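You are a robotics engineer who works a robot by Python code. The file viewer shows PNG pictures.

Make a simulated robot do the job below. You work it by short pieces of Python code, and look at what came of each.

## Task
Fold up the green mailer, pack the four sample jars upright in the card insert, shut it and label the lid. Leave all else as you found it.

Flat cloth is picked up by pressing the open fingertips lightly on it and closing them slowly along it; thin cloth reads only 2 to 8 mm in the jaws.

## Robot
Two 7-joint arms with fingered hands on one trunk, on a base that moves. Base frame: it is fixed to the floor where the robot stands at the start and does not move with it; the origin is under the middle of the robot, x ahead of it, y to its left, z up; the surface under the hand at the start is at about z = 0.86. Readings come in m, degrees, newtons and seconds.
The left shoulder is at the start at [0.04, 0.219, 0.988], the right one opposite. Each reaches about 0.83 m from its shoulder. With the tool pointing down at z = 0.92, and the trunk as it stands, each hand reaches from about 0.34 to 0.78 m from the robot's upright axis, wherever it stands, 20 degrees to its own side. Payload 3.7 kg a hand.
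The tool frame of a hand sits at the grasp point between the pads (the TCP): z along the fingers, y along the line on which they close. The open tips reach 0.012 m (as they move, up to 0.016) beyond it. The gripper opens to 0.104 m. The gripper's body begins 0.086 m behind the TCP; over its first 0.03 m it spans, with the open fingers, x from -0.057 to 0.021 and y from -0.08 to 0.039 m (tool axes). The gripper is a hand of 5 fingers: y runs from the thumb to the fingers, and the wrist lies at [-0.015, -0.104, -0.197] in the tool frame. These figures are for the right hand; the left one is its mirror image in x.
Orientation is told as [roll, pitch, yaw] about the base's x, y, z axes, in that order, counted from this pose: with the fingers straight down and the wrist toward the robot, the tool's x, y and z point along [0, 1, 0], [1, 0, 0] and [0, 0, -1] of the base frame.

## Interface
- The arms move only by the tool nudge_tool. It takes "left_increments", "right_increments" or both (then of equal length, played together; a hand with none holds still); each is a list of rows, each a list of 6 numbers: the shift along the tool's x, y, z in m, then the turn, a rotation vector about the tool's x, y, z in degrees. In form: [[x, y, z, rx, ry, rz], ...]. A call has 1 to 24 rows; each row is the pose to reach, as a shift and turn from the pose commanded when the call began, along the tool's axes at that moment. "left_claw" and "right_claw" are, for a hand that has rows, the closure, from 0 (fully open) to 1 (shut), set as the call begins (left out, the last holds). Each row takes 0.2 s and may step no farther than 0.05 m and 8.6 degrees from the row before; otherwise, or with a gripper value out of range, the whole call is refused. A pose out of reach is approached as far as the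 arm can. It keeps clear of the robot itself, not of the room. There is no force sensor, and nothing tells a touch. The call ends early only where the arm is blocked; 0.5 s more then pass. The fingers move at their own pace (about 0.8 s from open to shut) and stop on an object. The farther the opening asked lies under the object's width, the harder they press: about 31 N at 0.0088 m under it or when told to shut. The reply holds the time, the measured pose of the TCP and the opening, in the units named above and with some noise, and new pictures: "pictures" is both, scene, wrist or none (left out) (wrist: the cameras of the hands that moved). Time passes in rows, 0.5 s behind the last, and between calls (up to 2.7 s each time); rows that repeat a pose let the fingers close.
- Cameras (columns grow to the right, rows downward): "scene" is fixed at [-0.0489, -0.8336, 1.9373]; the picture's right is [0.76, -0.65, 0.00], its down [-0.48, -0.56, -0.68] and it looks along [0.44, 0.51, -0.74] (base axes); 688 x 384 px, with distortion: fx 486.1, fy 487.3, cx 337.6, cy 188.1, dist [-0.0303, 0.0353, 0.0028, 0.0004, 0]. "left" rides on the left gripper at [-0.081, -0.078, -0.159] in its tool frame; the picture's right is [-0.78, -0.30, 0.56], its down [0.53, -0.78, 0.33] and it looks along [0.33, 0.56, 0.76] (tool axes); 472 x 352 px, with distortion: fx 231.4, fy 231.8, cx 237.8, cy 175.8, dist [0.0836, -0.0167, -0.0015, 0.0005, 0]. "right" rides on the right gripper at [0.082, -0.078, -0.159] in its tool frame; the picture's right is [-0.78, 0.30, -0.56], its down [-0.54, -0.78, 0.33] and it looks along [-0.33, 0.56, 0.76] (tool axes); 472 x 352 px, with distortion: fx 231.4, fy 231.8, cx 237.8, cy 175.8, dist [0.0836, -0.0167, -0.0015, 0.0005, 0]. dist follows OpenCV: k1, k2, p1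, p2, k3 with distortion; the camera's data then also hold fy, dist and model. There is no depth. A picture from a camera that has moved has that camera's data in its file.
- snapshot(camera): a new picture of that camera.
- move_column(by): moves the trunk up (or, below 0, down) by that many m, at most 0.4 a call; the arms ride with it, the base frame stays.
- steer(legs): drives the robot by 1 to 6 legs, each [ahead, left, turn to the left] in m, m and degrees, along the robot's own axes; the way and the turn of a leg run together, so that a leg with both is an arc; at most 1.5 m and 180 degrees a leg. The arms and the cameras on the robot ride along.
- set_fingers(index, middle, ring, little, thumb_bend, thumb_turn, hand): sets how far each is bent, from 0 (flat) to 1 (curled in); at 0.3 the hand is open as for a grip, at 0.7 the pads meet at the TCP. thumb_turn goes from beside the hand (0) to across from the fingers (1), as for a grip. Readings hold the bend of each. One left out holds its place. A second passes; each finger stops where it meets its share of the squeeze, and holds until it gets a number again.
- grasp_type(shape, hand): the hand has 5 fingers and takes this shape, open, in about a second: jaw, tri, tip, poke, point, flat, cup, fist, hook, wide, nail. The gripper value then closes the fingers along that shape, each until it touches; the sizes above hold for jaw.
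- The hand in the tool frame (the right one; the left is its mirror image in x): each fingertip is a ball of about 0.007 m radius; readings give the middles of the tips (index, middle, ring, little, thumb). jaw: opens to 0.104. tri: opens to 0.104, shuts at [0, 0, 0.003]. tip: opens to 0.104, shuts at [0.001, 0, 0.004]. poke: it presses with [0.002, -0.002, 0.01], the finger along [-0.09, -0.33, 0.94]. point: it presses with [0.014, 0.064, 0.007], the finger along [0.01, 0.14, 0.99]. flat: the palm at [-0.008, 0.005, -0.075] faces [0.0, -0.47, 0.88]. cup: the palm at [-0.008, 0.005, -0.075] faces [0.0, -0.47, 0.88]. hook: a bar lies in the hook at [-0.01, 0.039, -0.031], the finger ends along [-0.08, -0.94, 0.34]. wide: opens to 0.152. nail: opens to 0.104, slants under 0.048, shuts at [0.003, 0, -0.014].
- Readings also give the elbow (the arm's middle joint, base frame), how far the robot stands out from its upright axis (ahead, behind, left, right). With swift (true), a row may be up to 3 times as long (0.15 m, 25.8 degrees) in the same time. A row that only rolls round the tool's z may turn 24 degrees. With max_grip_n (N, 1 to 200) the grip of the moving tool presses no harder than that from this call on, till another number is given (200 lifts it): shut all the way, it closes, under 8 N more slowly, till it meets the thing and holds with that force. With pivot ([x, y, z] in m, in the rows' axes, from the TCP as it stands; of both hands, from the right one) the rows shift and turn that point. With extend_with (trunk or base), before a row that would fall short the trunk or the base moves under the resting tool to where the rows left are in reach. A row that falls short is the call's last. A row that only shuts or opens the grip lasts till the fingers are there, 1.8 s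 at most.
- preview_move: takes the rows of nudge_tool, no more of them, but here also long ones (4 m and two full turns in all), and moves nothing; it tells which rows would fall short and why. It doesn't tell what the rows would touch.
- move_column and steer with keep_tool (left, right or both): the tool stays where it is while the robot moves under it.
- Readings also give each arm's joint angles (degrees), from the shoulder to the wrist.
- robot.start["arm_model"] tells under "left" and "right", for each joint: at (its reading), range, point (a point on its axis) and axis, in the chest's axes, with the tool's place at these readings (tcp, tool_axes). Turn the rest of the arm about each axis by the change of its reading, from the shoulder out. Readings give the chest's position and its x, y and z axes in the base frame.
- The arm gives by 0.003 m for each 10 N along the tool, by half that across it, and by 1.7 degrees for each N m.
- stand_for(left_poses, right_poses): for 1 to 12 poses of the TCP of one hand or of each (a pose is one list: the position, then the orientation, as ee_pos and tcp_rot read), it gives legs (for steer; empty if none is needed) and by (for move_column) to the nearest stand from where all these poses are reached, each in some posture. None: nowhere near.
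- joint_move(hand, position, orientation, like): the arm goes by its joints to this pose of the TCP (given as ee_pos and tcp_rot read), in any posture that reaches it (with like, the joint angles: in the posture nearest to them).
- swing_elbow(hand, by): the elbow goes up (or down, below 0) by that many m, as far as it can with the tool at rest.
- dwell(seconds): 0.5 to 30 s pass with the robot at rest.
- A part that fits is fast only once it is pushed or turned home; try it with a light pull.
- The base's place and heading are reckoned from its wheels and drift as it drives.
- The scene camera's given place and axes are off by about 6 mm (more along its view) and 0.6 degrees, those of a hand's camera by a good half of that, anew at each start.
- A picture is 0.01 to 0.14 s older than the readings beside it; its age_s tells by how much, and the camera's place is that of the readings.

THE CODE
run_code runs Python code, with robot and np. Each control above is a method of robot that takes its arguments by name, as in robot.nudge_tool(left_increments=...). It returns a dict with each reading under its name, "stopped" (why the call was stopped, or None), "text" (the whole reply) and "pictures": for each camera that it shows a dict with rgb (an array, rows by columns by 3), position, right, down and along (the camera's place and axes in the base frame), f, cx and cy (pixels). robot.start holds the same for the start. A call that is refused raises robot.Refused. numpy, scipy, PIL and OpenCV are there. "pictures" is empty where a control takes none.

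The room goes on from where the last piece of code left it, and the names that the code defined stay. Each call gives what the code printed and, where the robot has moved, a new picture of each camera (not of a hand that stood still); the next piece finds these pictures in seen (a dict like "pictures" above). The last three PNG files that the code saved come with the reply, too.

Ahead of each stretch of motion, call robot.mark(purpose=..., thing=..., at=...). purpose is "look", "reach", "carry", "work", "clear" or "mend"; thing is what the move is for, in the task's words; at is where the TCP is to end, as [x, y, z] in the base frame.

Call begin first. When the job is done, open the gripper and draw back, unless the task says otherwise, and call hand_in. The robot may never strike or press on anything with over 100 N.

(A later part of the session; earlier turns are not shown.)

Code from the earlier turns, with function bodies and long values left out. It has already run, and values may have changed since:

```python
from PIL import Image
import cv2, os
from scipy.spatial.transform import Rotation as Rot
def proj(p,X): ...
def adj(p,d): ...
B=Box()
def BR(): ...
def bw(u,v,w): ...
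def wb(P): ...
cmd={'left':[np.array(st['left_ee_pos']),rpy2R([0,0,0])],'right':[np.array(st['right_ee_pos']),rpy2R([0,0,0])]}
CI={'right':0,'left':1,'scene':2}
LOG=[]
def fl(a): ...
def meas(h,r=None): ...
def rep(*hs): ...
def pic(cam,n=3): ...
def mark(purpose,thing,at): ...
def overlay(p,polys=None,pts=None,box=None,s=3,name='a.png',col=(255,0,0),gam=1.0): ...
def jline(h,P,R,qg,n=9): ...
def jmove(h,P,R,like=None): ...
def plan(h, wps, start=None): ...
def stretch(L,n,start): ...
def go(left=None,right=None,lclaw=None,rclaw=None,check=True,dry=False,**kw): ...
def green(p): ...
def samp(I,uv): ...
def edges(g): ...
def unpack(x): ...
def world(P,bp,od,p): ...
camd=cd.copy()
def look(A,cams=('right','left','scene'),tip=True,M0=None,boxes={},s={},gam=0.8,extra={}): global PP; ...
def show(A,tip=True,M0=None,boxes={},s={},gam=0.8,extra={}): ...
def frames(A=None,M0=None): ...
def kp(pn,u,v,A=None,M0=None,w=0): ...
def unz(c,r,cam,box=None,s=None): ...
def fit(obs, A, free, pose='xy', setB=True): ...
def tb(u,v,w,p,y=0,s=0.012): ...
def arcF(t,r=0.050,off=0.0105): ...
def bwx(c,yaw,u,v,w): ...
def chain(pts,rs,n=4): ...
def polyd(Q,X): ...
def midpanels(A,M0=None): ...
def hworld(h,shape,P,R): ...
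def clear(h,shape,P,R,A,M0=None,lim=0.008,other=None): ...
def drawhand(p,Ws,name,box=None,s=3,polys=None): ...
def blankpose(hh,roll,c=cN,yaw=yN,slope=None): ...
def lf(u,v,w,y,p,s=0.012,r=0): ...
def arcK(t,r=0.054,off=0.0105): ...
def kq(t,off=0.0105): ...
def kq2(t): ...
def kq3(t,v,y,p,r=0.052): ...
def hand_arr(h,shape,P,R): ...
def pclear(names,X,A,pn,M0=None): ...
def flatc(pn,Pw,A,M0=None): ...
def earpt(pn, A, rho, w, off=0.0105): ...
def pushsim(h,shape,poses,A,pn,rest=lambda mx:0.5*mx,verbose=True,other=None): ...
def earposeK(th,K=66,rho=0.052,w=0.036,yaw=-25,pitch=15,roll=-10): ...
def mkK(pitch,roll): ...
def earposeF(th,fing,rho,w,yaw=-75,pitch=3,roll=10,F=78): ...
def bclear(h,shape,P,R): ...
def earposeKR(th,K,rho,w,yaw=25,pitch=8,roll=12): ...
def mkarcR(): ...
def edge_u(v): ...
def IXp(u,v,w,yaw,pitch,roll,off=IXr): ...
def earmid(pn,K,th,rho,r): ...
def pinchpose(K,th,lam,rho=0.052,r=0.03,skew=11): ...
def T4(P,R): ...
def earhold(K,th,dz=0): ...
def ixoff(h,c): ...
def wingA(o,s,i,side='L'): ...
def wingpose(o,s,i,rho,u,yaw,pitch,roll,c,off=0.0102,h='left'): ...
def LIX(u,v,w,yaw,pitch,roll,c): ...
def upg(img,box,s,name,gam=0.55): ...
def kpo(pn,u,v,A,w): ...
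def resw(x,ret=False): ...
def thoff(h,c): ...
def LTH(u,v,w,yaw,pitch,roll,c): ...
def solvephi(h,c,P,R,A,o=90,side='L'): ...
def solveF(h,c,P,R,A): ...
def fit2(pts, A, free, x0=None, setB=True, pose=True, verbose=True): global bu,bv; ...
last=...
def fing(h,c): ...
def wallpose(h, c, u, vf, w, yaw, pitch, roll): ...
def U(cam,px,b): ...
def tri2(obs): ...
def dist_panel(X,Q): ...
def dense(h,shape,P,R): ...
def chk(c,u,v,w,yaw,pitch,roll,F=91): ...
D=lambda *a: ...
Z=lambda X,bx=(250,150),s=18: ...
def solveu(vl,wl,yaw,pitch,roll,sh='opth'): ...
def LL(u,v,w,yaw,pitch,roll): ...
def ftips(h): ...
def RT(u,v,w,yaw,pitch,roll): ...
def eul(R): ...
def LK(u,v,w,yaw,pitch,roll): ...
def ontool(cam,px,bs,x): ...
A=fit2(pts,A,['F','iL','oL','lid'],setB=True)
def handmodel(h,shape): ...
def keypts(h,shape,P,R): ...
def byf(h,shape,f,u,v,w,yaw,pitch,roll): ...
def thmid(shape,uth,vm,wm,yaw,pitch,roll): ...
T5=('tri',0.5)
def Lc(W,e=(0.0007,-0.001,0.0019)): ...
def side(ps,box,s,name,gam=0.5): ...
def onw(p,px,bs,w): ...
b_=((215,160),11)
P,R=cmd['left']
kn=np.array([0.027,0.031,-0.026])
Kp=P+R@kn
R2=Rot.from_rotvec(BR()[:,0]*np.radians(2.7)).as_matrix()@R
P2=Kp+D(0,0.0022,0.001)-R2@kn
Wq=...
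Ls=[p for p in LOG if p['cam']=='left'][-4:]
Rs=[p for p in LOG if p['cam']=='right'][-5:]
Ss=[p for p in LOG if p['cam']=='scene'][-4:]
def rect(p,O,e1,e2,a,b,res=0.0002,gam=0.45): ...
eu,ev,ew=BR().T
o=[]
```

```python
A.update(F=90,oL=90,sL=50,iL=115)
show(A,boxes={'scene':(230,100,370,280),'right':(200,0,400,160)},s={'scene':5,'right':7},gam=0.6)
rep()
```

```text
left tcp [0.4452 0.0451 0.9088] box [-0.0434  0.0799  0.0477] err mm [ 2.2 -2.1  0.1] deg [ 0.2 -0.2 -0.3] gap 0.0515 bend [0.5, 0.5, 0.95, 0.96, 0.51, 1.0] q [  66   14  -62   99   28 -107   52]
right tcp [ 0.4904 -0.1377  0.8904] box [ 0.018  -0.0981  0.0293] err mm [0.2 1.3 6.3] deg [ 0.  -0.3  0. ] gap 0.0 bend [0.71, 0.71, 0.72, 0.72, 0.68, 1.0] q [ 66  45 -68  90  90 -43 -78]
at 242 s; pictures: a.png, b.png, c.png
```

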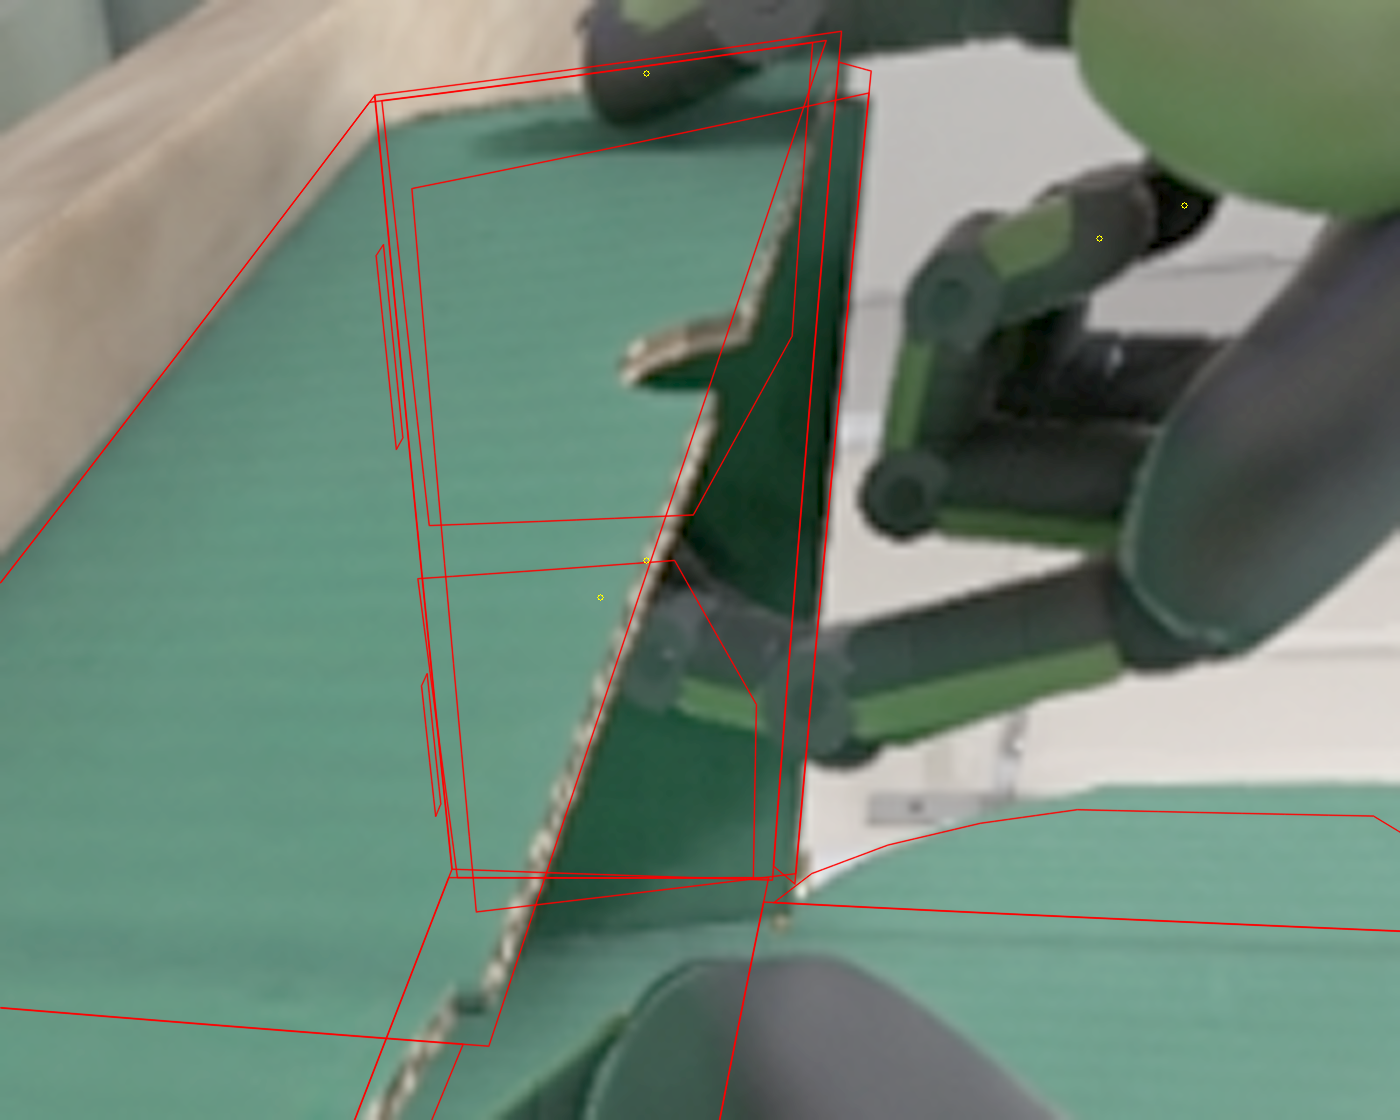

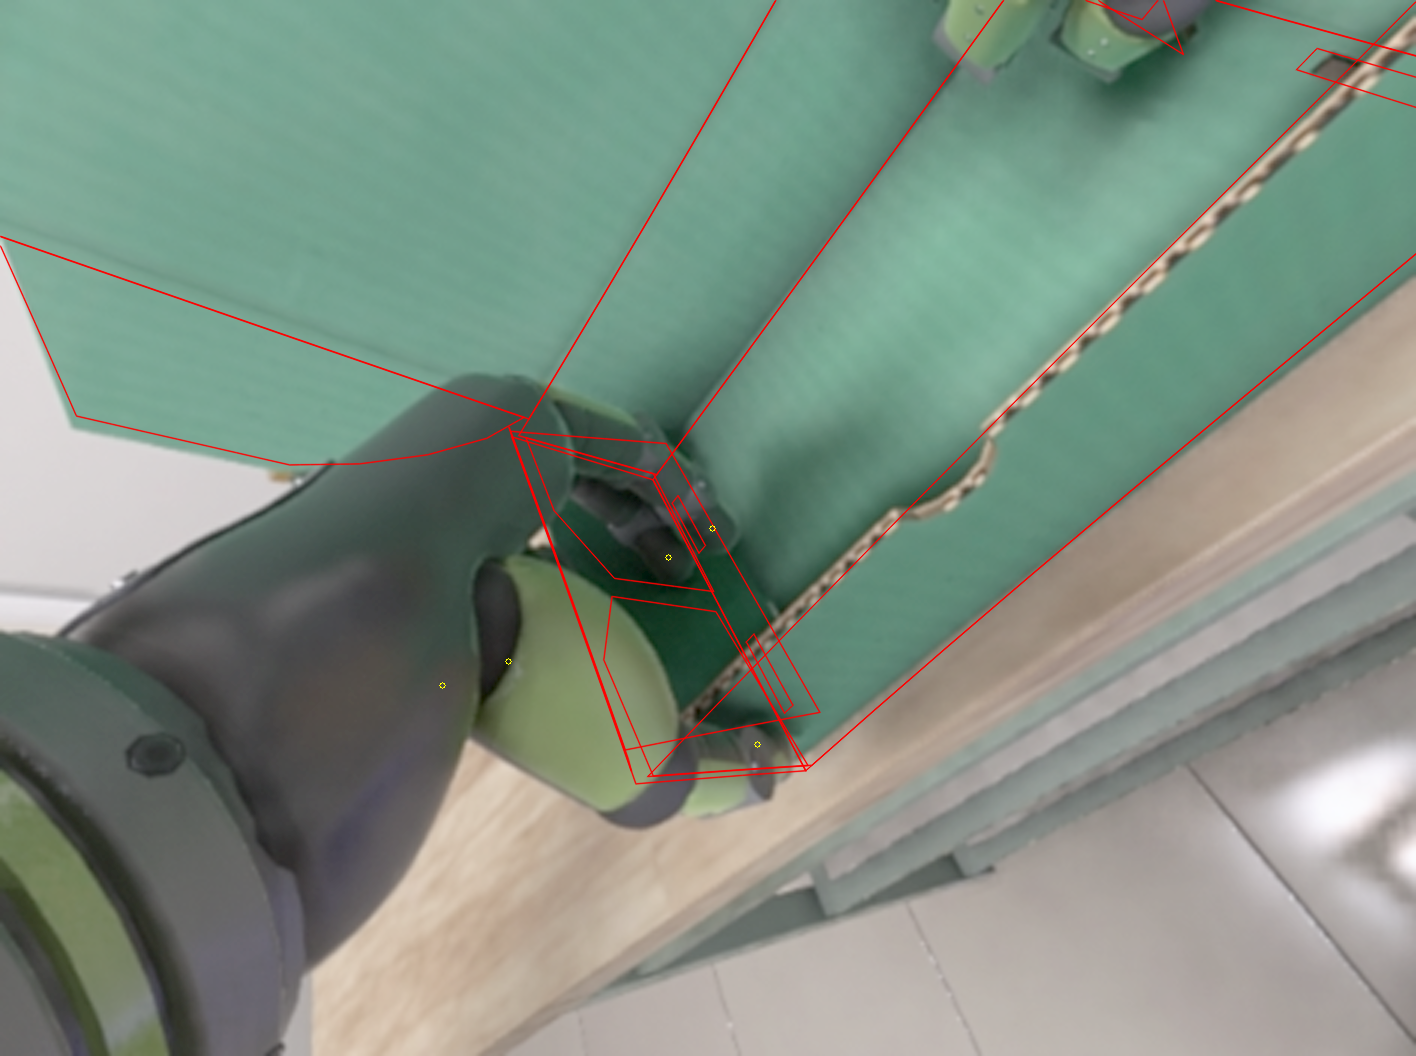

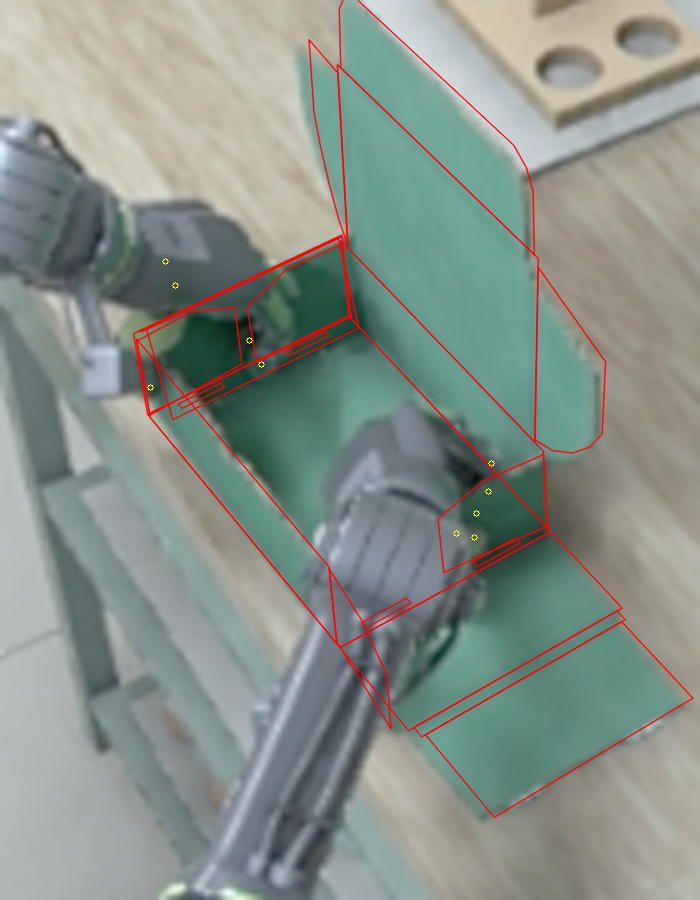

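```python
pv=bw(0.004,-0.097,0); dy=-1.55
B.c=pv+Rot.from_euler('z',dy,degrees=True).as_matrix()@(B.c-pv); B.yaw+=dy; bu,bv=BR()[:,0],BR()[:,1]
print(B.c,B.yaw,keypts('left',T5,*meas('left')),keypts('left',T5,*cmd['left']),eul(cmd['left'][1]))
uth=keypts('left',T5,*cmd['left'])['th'][0]-0.0005
Wa=[thmid(T5,uth,0.0940,0.0435,-7,-1,13.5)+(1,),thmid(T5,uth,0.0975,0.041,-7,-1,13.5)+(2,),thmid(T5,uth,0.0985,0.034,-7,-1,13.5)+(2,),thmid(T5,uth,0.1003,0.0245,-7,-1,14.3)+(3,)]
for w in Wa: print(keypts('left',T5,w[0],w[1]))
mark('work','left inner wall of the mailer (out against the ears, then top down)',Wa[-1][0])
go(left=Wa)
print(last['left_fingertips']); print(keypts('left',T5,*meas('left')))
def watch(n=3):
    global Ls,Rs,Ss
    look(A,boxes={'scene':(230,100,370,280),'right':(200,0,400,160)},s={'scene':5,'right':7},gam=0.6)
    Ls=[p for p in LOG if p['cam']=='left'][-n:];Rs=[p for p in LOG if p['cam']=='right'][-n:];Ss=[p for p in LOG if p['cam']=='scene'][-n:]
    side(Rs,(305,0,335,40),15,'a.png',0.6)
    eu,ev,ew=BR().T; oo=[]
    for ps in (Ls,Ss):
        o=[]
        for p in ps:
            im=rect(p,bw(0,0,0),eu,ev,(-0.06,0.08),(0.07,0.125),res=0.0002).astype(float)
            im=np.clip((im-50)*2.0,0,255).astype(np.uint8).copy()
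            for v in (0.09,0.10,0.11): y=int((0.125-v)/0.0002); im[y,::8]=(255,0,0)
            o.append(im)
        oo.append(np.vstack(o))
    Image.fromarray(np.hstack(oo)).save('b.png')
A.update(sL=90,iL=90)
watch()
```

```text
[ 0.4838894 -0.0385649  0.8611   ] -6.6936424350873045 {'th': [-0.0814, 0.0832, 0.0452], 'ix': [-0.0168, 0.0678, 0.0415], 'mid': [-0.0148, 0.0842, 0.0454], 'rpip': [-0.0147, 0.0931, 0.0875], 'rdip': [-0.0426, 0.0956, 0.0867]} {'th': [-0.0837, 0.0851, 0.0452], 'ix': [-0.0191, 0.07, 0.0413], 'mid': [-0.0172, 0.0864, 0.0451], 'rpip': [-0.0169, 0.0954, 0.0872], 'rdip': [-0.0448, 0.0978, 0.0865]} [-6.5 -1.  13. ]
{'th': [-0.0842, 0.0933, 0.0436], 'ix': [-0.0197, 0.0776, 0.0395], 'mid': [-0.0176, 0.094, 0.0435], 'rpip': [-0.0173, 0.1026, 0.0857], 'rdip': [-0.0452, 0.1053, 0.085]}
{'th': [-0.0842, 0.0968, 0.0411], 'ix': [-0.0197, 0.0811, 0.037], 'mid': [-0.0176, 0.0975, 0.041], 'rpip': [-0.0173, 0.1061, 0.0832], 'rdip': [-0.0452, 0.1088, 0.0825]}
{'th': [-0.0842, 0.0978, 0.0341], 'ix': [-0.0197, 0.0821, 0.03], 'mid': [-0.0176, 0.0985, 0.034], 'rpip': [-0.0173, 0.1071, 0.0762], 'rdip': [-0.0452, 0.1098, 0.0755]}
{'th': [-0.0842, 0.0996, 0.0244], 'ix': [-0.0197, 0.084, 0.0203], 'mid': [-0.0176, 0.1003, 0.0245], 'rpip': [-0.0174, 0.1083, 0.0668], 'rdip': [-0.0453, 0.111, 0.0661]}
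left tcp [0.4462 0.057  0.8988] box [-0.0486  0.0905  0.0377] err mm [ 2.4 -4.3 10.9] deg [-0.2 -1.3 -0.4] gap 0.0519 bend [0.5, 0.51, 0.95, 0.96, 0.5, 1.0] q [  64   16  -63  101   26 -106   52]
[[-0.0094, 0.0328, 0.0034], [0.0073, 0.0322, 0.0047], [0.0247, -0.0069, -0.0538], [0.0372, -0.0078, -0.0617], [0.0002, -0.034, 0.0029]]
{'th': [-0.0817, 0.0956, 0.0346], 'ix': [-0.0172, 0.0794, 0.032], 'mid': [-0.0151, 0.0958, 0.0362], 'rpip': [-0.0158, 0.1039, 0.0784], 'rdip': [-0.0436, 0.1068, 0.0771]}
at 244 s; pictures: scene, left, c.png, a.png, b.png
```

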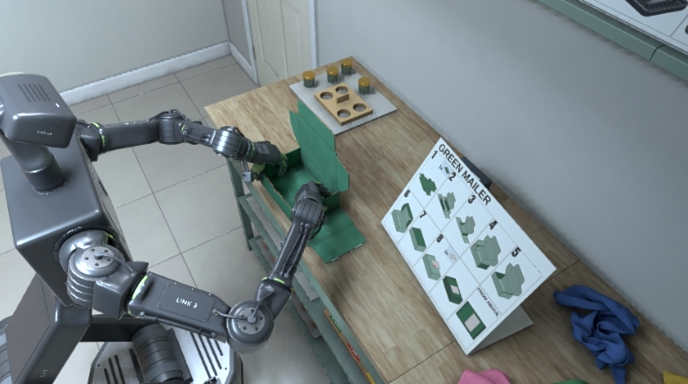

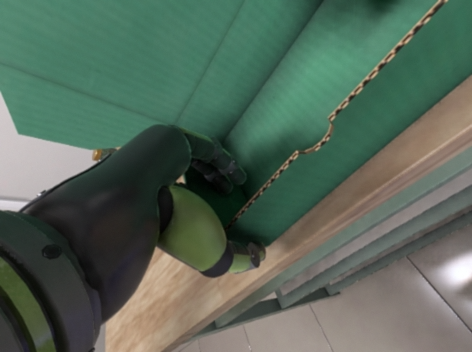

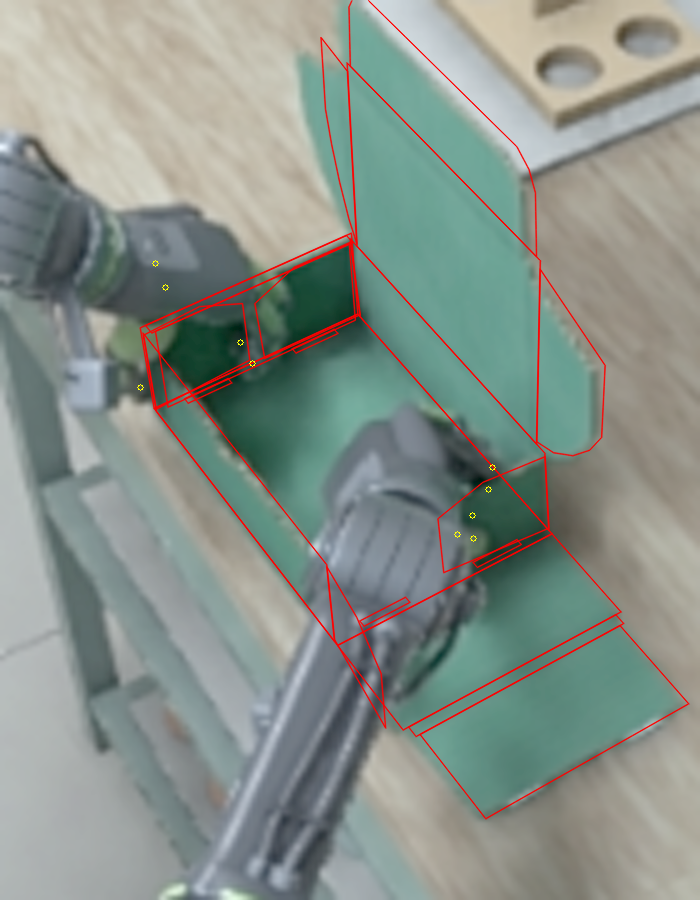

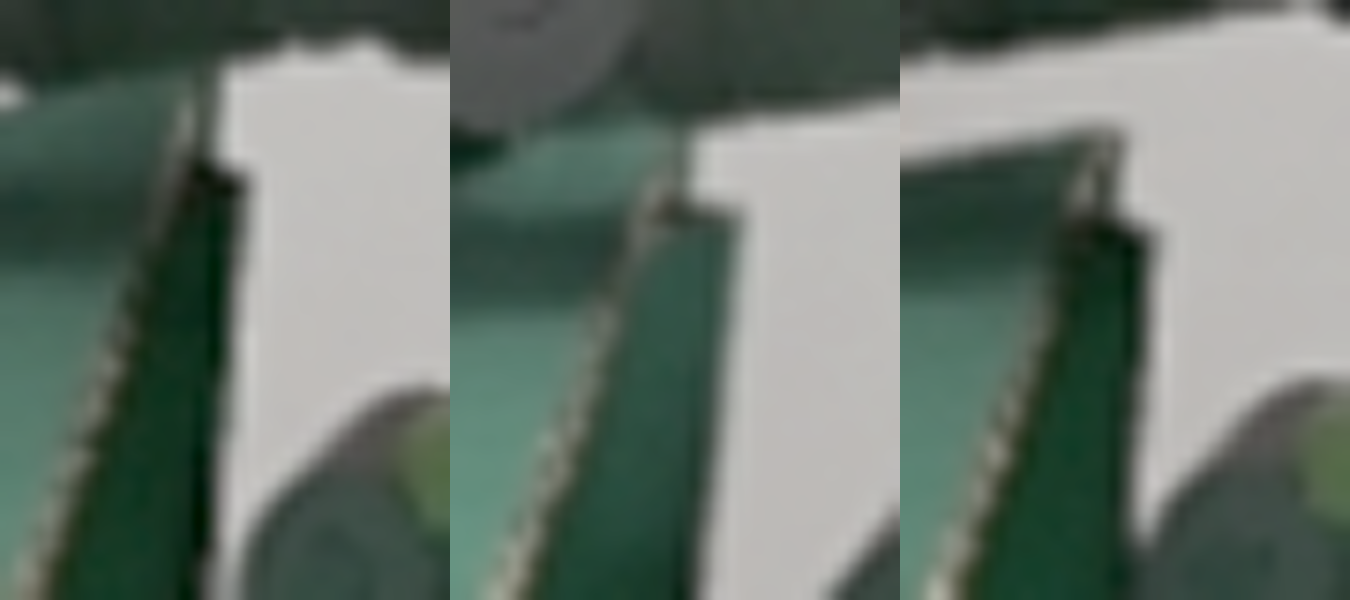

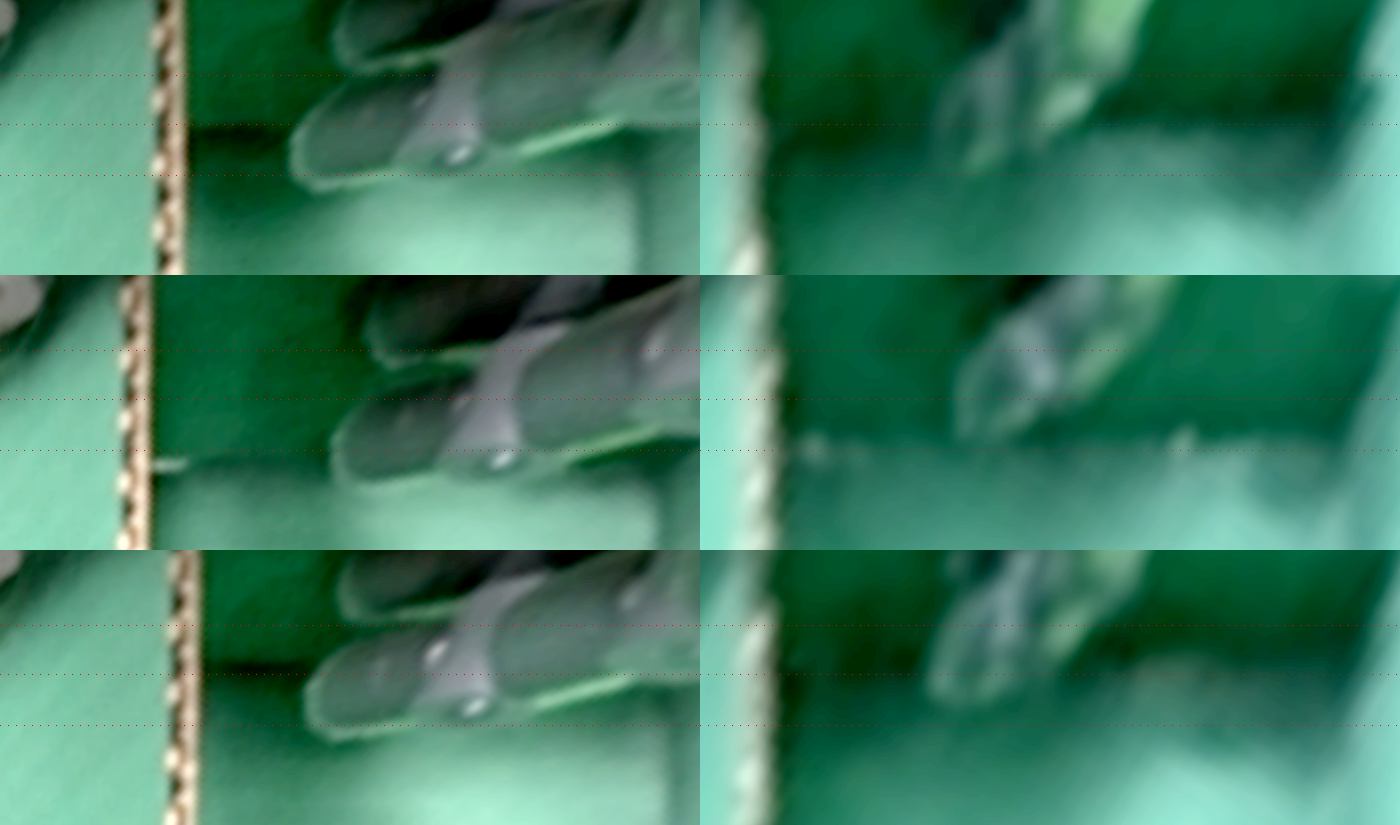

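```python
eu,ev,ew=BR().T
La=[p for p in LOG if p['cam']=='left'][-5:]
o=[]
for p in La:
    im=rect(p,bw(0,0,0.0668),ev,eu,(-0.025,0.025),(-0.09,-0.065),res=0.0001,gam=0.8).copy()
    for v in (-0.0115,0,0.0115): x=int((v+0.025)/0.0001); im[::6,x]=(255,0,0)
    y=int((-0.065+0.073)/0.0001); im[y,::6]=(255,0,0)
    im2=rect(p,bw(0,0,0),eu,ev,(-0.03,0.02),(0.085,0.11),res=0.0001).astype(float); im2=np.clip((im2-50)*2.4,0,255).astype(np.uint8).copy()
    for v in (0.095,0.10): y=int((0.11-v)/0.0001); im2[y,::6]=(255,0,0)
    o.append(np.hstack([im[:248,:498],im2[:248,:498]]))
Image.fromarray(np.vstack(o)).save('a.png'); print([p['clock'] for p in La]); rep()
```

```text
[237.9, 239.2, 241.1, 242.2, 244.3]
left tcp [0.4462 0.057  0.8988] box [-0.0486  0.0905  0.0377] err mm [ 2.4 -4.3 10.9] deg [-0.2 -1.3 -0.4] gap 0.0519 bend [0.5, 0.51, 0.95, 0.96, 0.5, 1.0] q [  64   16  -63  101   26 -106   52]
right tcp [ 0.4895 -0.1381  0.8906] box [ 0.0172 -0.0982  0.0295] err mm [-0.7  0.8  6.5] deg [ 0.  -0.4  0. ] gap 0.0 bend [0.71, 0.71, 0.72, 0.72, 0.68, 1.0] q [ 66  44 -68  90  90 -43 -78]
at 244 s; pictures: a.png
```

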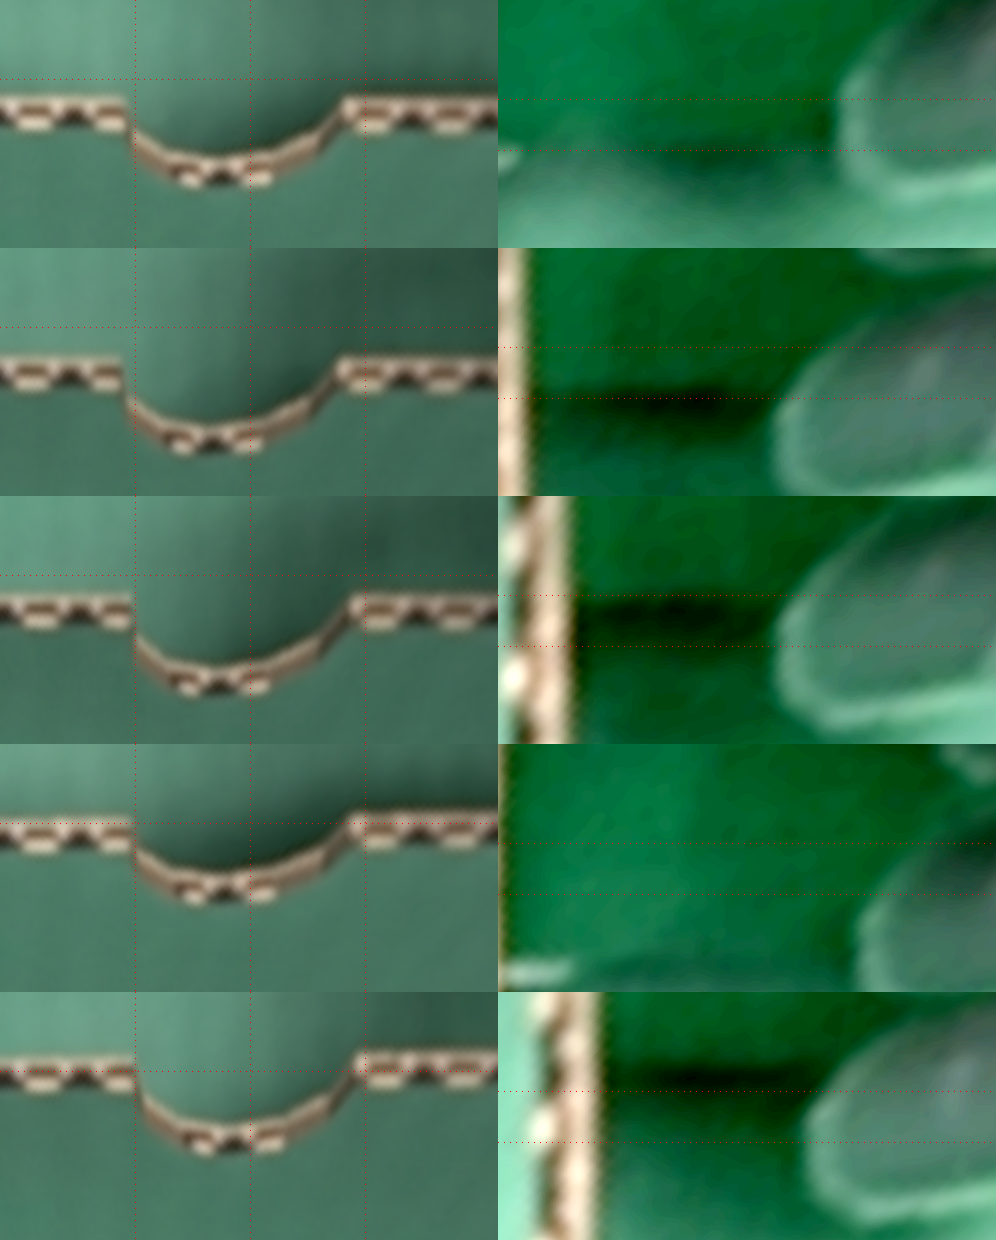

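```python
Wd=[thmid(T5,uth,0.1007,0.0145,-7,-1,15.5)+(3,)]
mark('work','left inner wall of the mailer (press its top down)',Wd[-1][0])
go(left=Wd)
print(last['left_fingertips']); print(keypts('left',T5,*meas('left')))
watch()
```

```text
left tcp [0.4459 0.0564 0.8982] box [-0.0488  0.0899  0.0371] err mm [ 2.2 -5.3 20.5] deg [-0.6 -2.4 -0.2] gap 0.0513 bend [0.5, 0.51, 0.95, 0.96, 0.5, 1.0] q [  64   16  -64  101   25 -105   52]
[[-0.0094, 0.0328, 0.0034], [0.0073, 0.0322, 0.0047], [0.0247, -0.0069, -0.0538], [0.0372, -0.0078, -0.0617], [0.0002, -0.034, 0.0029]]
{'th': [-0.0818, 0.0949, 0.0333], 'ix': [-0.0173, 0.079, 0.0319], 'mid': [-0.0153, 0.0953, 0.0364], 'rpip': [-0.017, 0.1029, 0.0788], 'rdip': [-0.0448, 0.1057, 0.0768]}
at 245 s; pictures: scene, c.png, a.png, b.png
```

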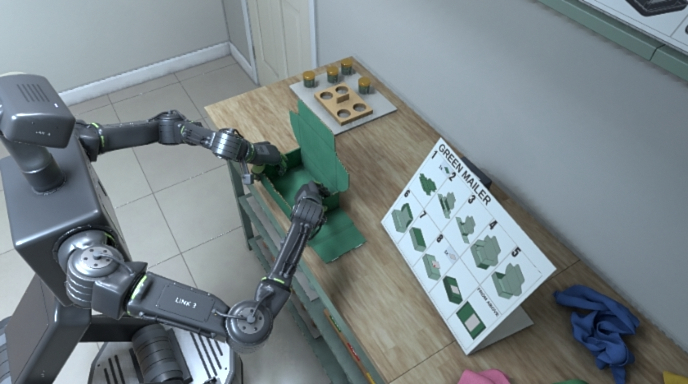

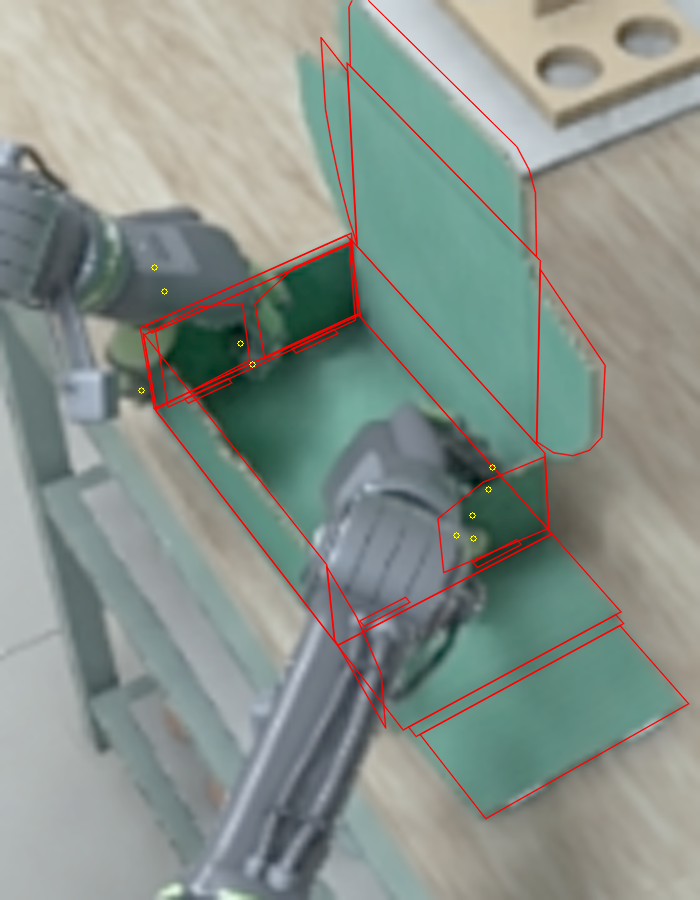

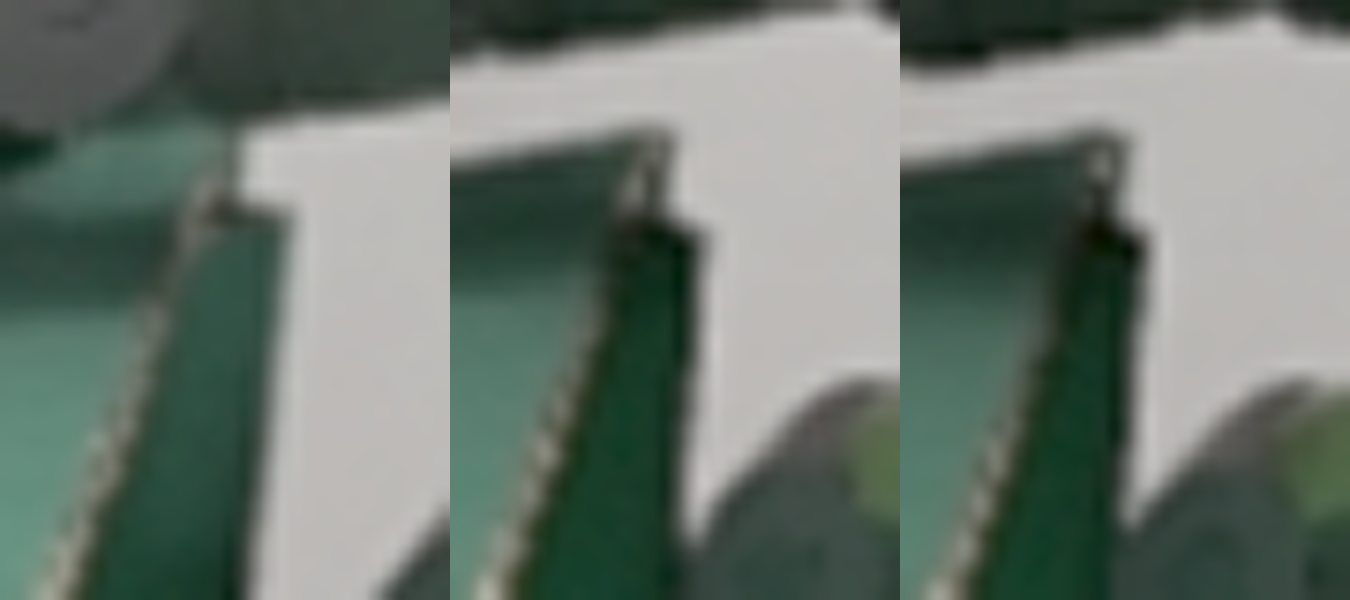

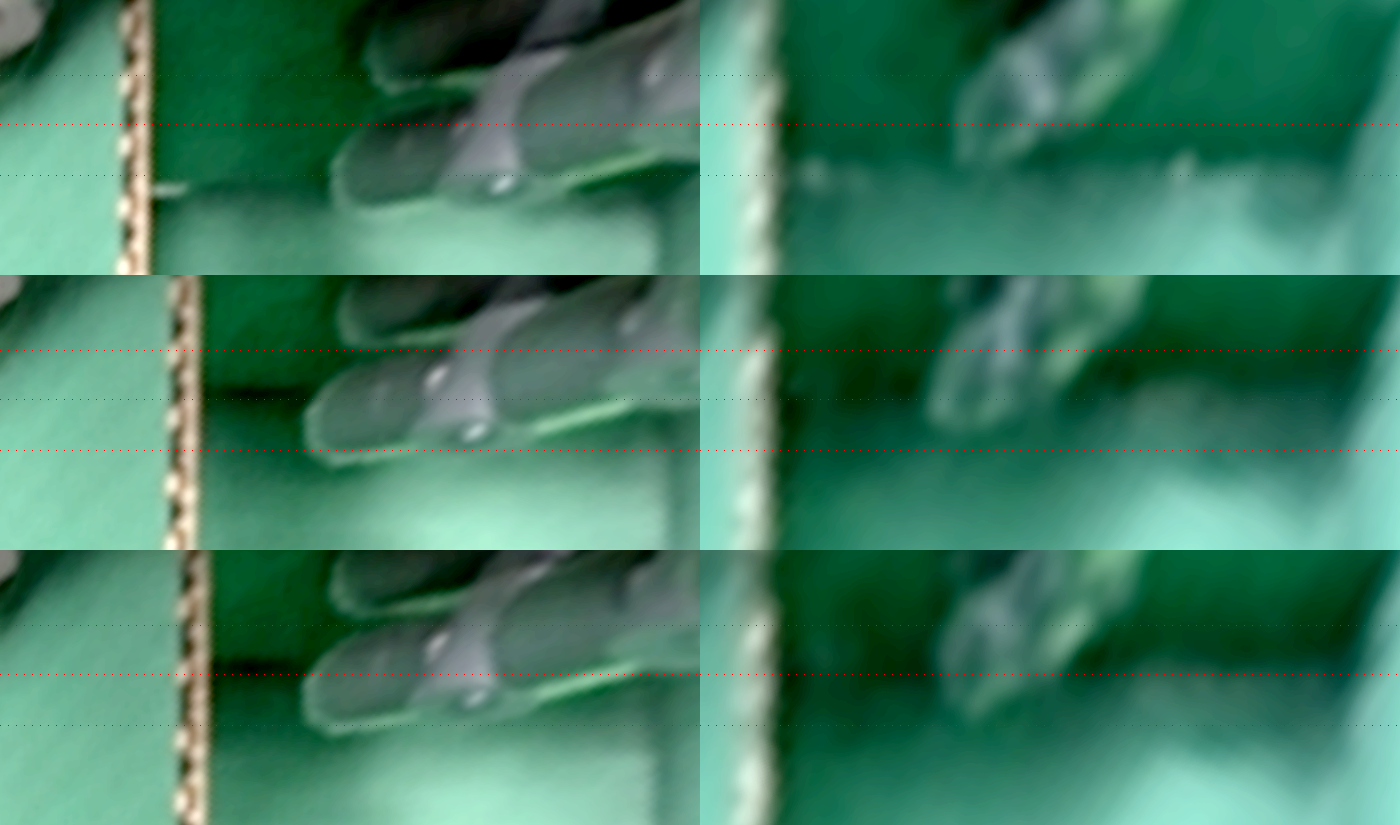

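```python
p=PP['right']
print('cam',wb(np.array(p['position'])))
def pr(u,v,w): return np.round(proj(p,bw(u,v,w)),2)
for nm,top,th,vo,vi in (('mid',0.067,0.0015,0.1092,0.0998),('inner',0.0685,0.003,0.1107,0.0998)):
    print(nm,'outer top far',pr(-0.0667,vo,top),'outer top near',pr(-0.0667,vo-0.003,top),'strip far',pr(-0.0667,vo-0.0015,top+th),'strip near',pr(-0.0667,vi+0.0015,top+th),'+3mm',pr(-0.0667,vi+0.0015,top+th+0.003))
q=pic('right',12)
overlay(q,{},box=(306,2,330,26),s=40,name='a.png',gam=0.6)
g=q['rgb'].astype(float).mean(2)
def edge(rw,c0,c1):
    y=g[rw,c0:c1]; hi=np.median(y[-3:]); 
    i=np.where(y<(hi+y.min())/2)[0][-1]; return c0+i+((hi+y[:i+1].min())/2-y[i])/(y[i+1]-y[i])
for r_ in list(range(9,32))+[40,50]: print(r_,round(edge(r_,312,328 if r_<24 else 324),2),end='; ')
print()
for r_ in range(105,124,3): print(r_,round(edge(r_,306,320),2),end='; ')
print([pr(u,0.101,0.0715) for u in (-0.0667,-0.05,0.04,0.06)])
```

```text
cam [-0.14272936 -0.19051817  0.09024395]
mid outer top far [318.96  13.62] outer top near [318.63  14.58] strip far [320.36  13.89] strip near [319.68  15.96] +3mm [322.88  15.54]
inner outer top far [320.67  12.95] outer top near [320.36  13.89] strip far [323.66  13.  ] strip near [322.88  15.54] +3mm [326.12  15.12]
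9 319.85; 10 319.69; 11 319.55; 12 319.48; 13 319.34; 14 319.61; 15 320.69; 16 321.17; 17 321.16; 18 321.01; 19 320.97; 20 320.89; 21 320.65; 22 320.45; 23 320.41; 24 320.32; 25 320.31; 26 320.3; 27 320.24; 28 320.23; 29 320.2; 30 319.96; 31 319.7; 40 318.71; Traceback (most recent call last):
  File "code195", line 12, in <module>
    for r_ in list(range(9,32))+[40,50]: print(r_,round(edge(r_,312,328 if r_<24 else 324),2),end='; ')
                                                        ~~~~^^^^^^^^^^^^^^^^^^^^^^^^^^^^^^
  File "code195", line 11, in edge
    i=np.where(y<(hi+y.min())/2)[0][-1]; return c0+i+((hi+y[:i+1].min())/2-y[i])/(y[i+1]-y[i])
                                                                                  ~^^^^^
IndexError: index 12 is out of bounds for axis 0 with size 12
at 245 s; pictures: a.png
```

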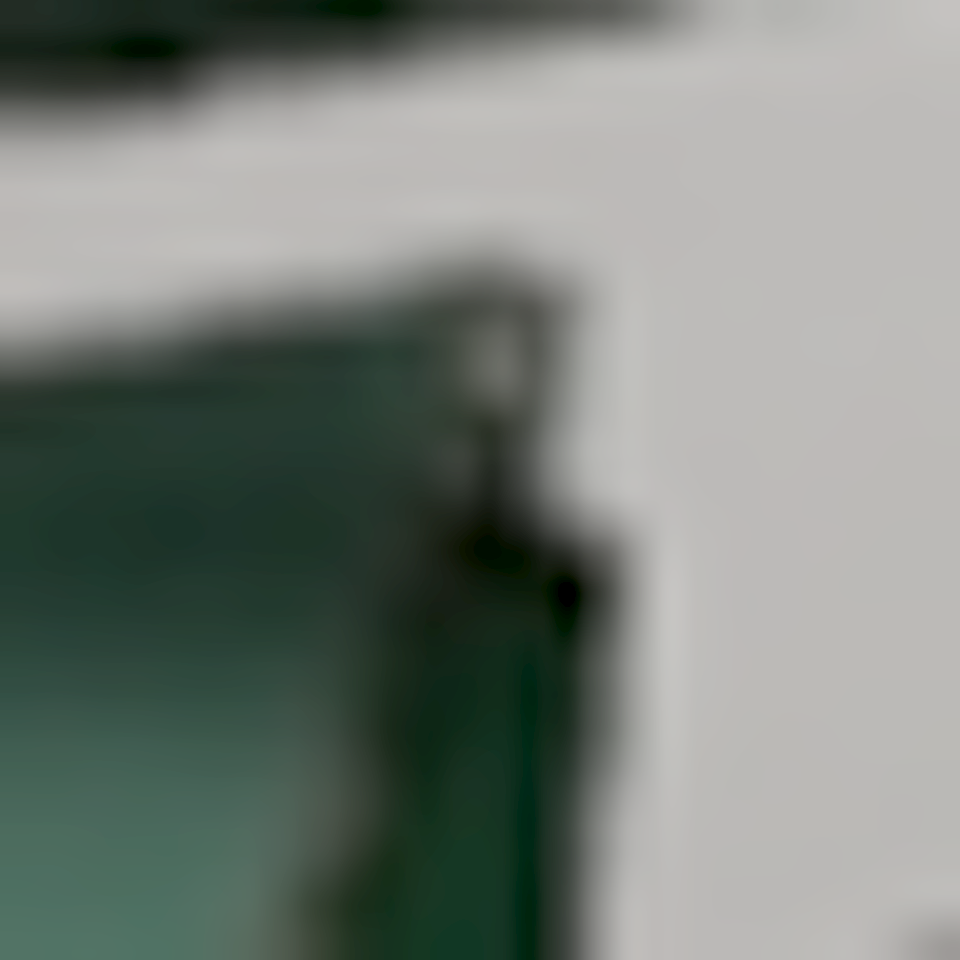

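```python
def edges(q,rows):
    g=q['rgb'].astype(float)[...,0]; out={}
    for rw in rows:
        y=g[rw,310:330]
        # last dark->bright crossing that reaches the wall's grey
        hi=np.median(g[18:22,327:331]); th=(hi+40)/2
        idx=[i for i in range(len(y)-3) if y[i]<th and (y[i+1:i+4]>=th).all()]
        if idx: i=idx[0] if rw>8 else idx[-1]; out[rw]=310+i+(th-y[i])/(y[i+1]-y[i])
    return out
for q in [p for p in LOG if p['cam']=='right'][-10:]:
    e=edges(q,range(2,28)); print(q['clock'],' '.join('%d:%.1f'%(k,v+0.12*(k-15)-300) for k,v in e.items()))
```

```text
233.6 2:17.8 3:17.8 4:17.8 5:17.8 6:18.4 7:22.3 8:22.7 9:22.8 10:22.8 11:22.9 12:23.0 13:23.1 14:23.2 15:23.3 16:23.1 17:23.1 18:23.2 19:23.2 20:23.1 21:23.2 22:23.2 23:23.3 24:23.3 25:23.4 26:23.5 27:23.5
234.5 2:17.7 3:17.8 4:17.7 5:17.8 6:18.3 7:22.3 8:22.8 9:22.8 10:22.8 11:22.9 12:23.0 13:23.1 14:23.2 15:23.2 16:23.1 17:23.1 18:23.2 19:23.2 20:23.2 21:23.2 22:23.2 23:23.2 24:23.3 25:23.4 26:23.5 27:23.5
236.2 2:17.9 3:18.0 4:18.1 5:18.2 6:18.3 7:22.2 8:23.1 9:23.2 10:23.3 11:23.3 12:23.3 13:23.3 14:23.3 15:23.3 16:23.4 17:23.5 18:23.5 19:23.6 20:23.5 21:23.5 22:23.5 23:23.6 24:23.6 25:23.6 26:23.6 27:23.7
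237.9 2:22.8 3:9.5 5:18.0 6:18.1 7:18.0 8:18.0 9:18.1 10:19.6 11:22.3 12:22.6 13:22.4 14:22.5 15:22.5 16:22.6 17:22.7 18:22.8 19:22.8 20:22.9 21:22.8 22:22.8 23:22.9 24:22.9 25:22.8 26:22.9 27:22.9
239.2 3:24.4 4:19.7 5:18.3 6:18.3 7:18.4 8:18.5 9:18.5 10:19.1 11:21.0 12:21.7 13:21.8 14:21.7 15:21.6 16:21.6 17:21.7 18:21.8 19:21.9 20:22.0 21:22.1 22:22.1 23:22.1 24:22.1 25:22.1 26:22.1 27:22.1
241.1 3:25.3 4:19.4 5:18.3 6:18.3 7:18.4 8:18.4 9:18.5 10:18.8 11:20.4 12:21.0 13:21.1 14:21.1 15:21.2 16:21.1 17:21.1 18:21.0 19:21.0 20:21.1 21:21.2 22:21.2 23:21.3 24:21.4 25:21.5 26:21.5 27:21.6
242.2 8:22.5 9:20.2 10:20.1 11:20.2 12:20.2 13:21.7 14:23.9 15:24.1 16:24.1 17:24.1 18:24.1 19:24.1 20:24.2 21:24.3 22:24.2 23:24.2 24:24.2 25:24.2 26:24.3 27:24.3
244.3 2:18.4 3:12.3 8:17.2 9:18.8 10:18.9 11:18.9 12:19.0 13:19.1 14:19.9 15:21.6 16:21.9 17:21.9 18:21.9 19:22.0 20:22.1 21:22.2 22:22.2 23:22.3 24:22.4 25:22.3 26:22.4 27:22.5
245.4 2:20.7 3:15.7 4:10.1 9:19.2 10:19.2 11:19.3 12:19.3 13:19.3 14:19.8 15:21.1 16:21.5 17:21.6 18:21.6 19:21.7 20:21.8 21:21.6 22:21.5 23:21.6 24:21.6 25:21.7 26:21.8 27:21.9
245.4 2:20.7 3:15.8 4:10.1 8:17.2 9:19.1 10:19.2 11:19.3 12:19.3 13:19.3 14:19.7 15:21.1 16:21.5 17:21.6 18:21.6 19:21.7 20:21.8 21:21.6 22:21.5 23:21.6 24:21.6 25:21.7 26:21.8 27:21.9
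at 245 s; pictures: none, as the robot has not moved
```

```python
Wq=[thmid(T5,uth,0.0955,0.024,-7,-1,12.5)+(1,),thmid(T5,uth-0.0005,0.0915,0.034,-7,-1,12.5)+(1,),thmid(T5,uth-0.001,0.0905,0.0415,-7,-1,13)+(1,)]
mark('work','left inner wall of the mailer (check that the tabs hold)',Wq[-1][0])
go(left=Wq)
print(keypts('left',T5,*meas('left')))
watch()
e=edges(PP['right'],range(2,28)); print(' '.join('%d:%.1f'%(k,v+0.12*(k-15)-300) for k,v in e.items()))
```

```text
left tcp [0.4416 0.0501 0.9065] box [-0.0523  0.0831  0.0454] err mm [-0.4 -1.9  1.4] deg [-0.3 -0.4 -0.1] gap 0.0542 bend [0.5, 0.48, 0.95, 0.96, 0.5, 1.0] q [  65   15  -62  101   28 -107   52]
{'th': [-0.0855, 0.0879, 0.0428], 'ix': [-0.021, 0.0721, 0.0394], 'mid': [-0.0189, 0.0885, 0.0431], 'rpip': [-0.0189, 0.0977, 0.0852], 'rdip': [-0.0467, 0.1005, 0.0843]}
2:22.4 3:17.5 4:16.9 5:16.5 6:15.9 7:15.3 8:15.5 9:18.7 10:19.1 11:19.0 12:19.1 13:19.2 14:19.6 15:21.3 16:22.2 17:22.1 18:22.2 19:22.2 20:22.2 21:22.2 22:22.3 23:22.4 24:22.5 25:22.5 26:22.6 27:22.6
at 247 s; pictures: scene, left, c.png, a.png, b.png
```

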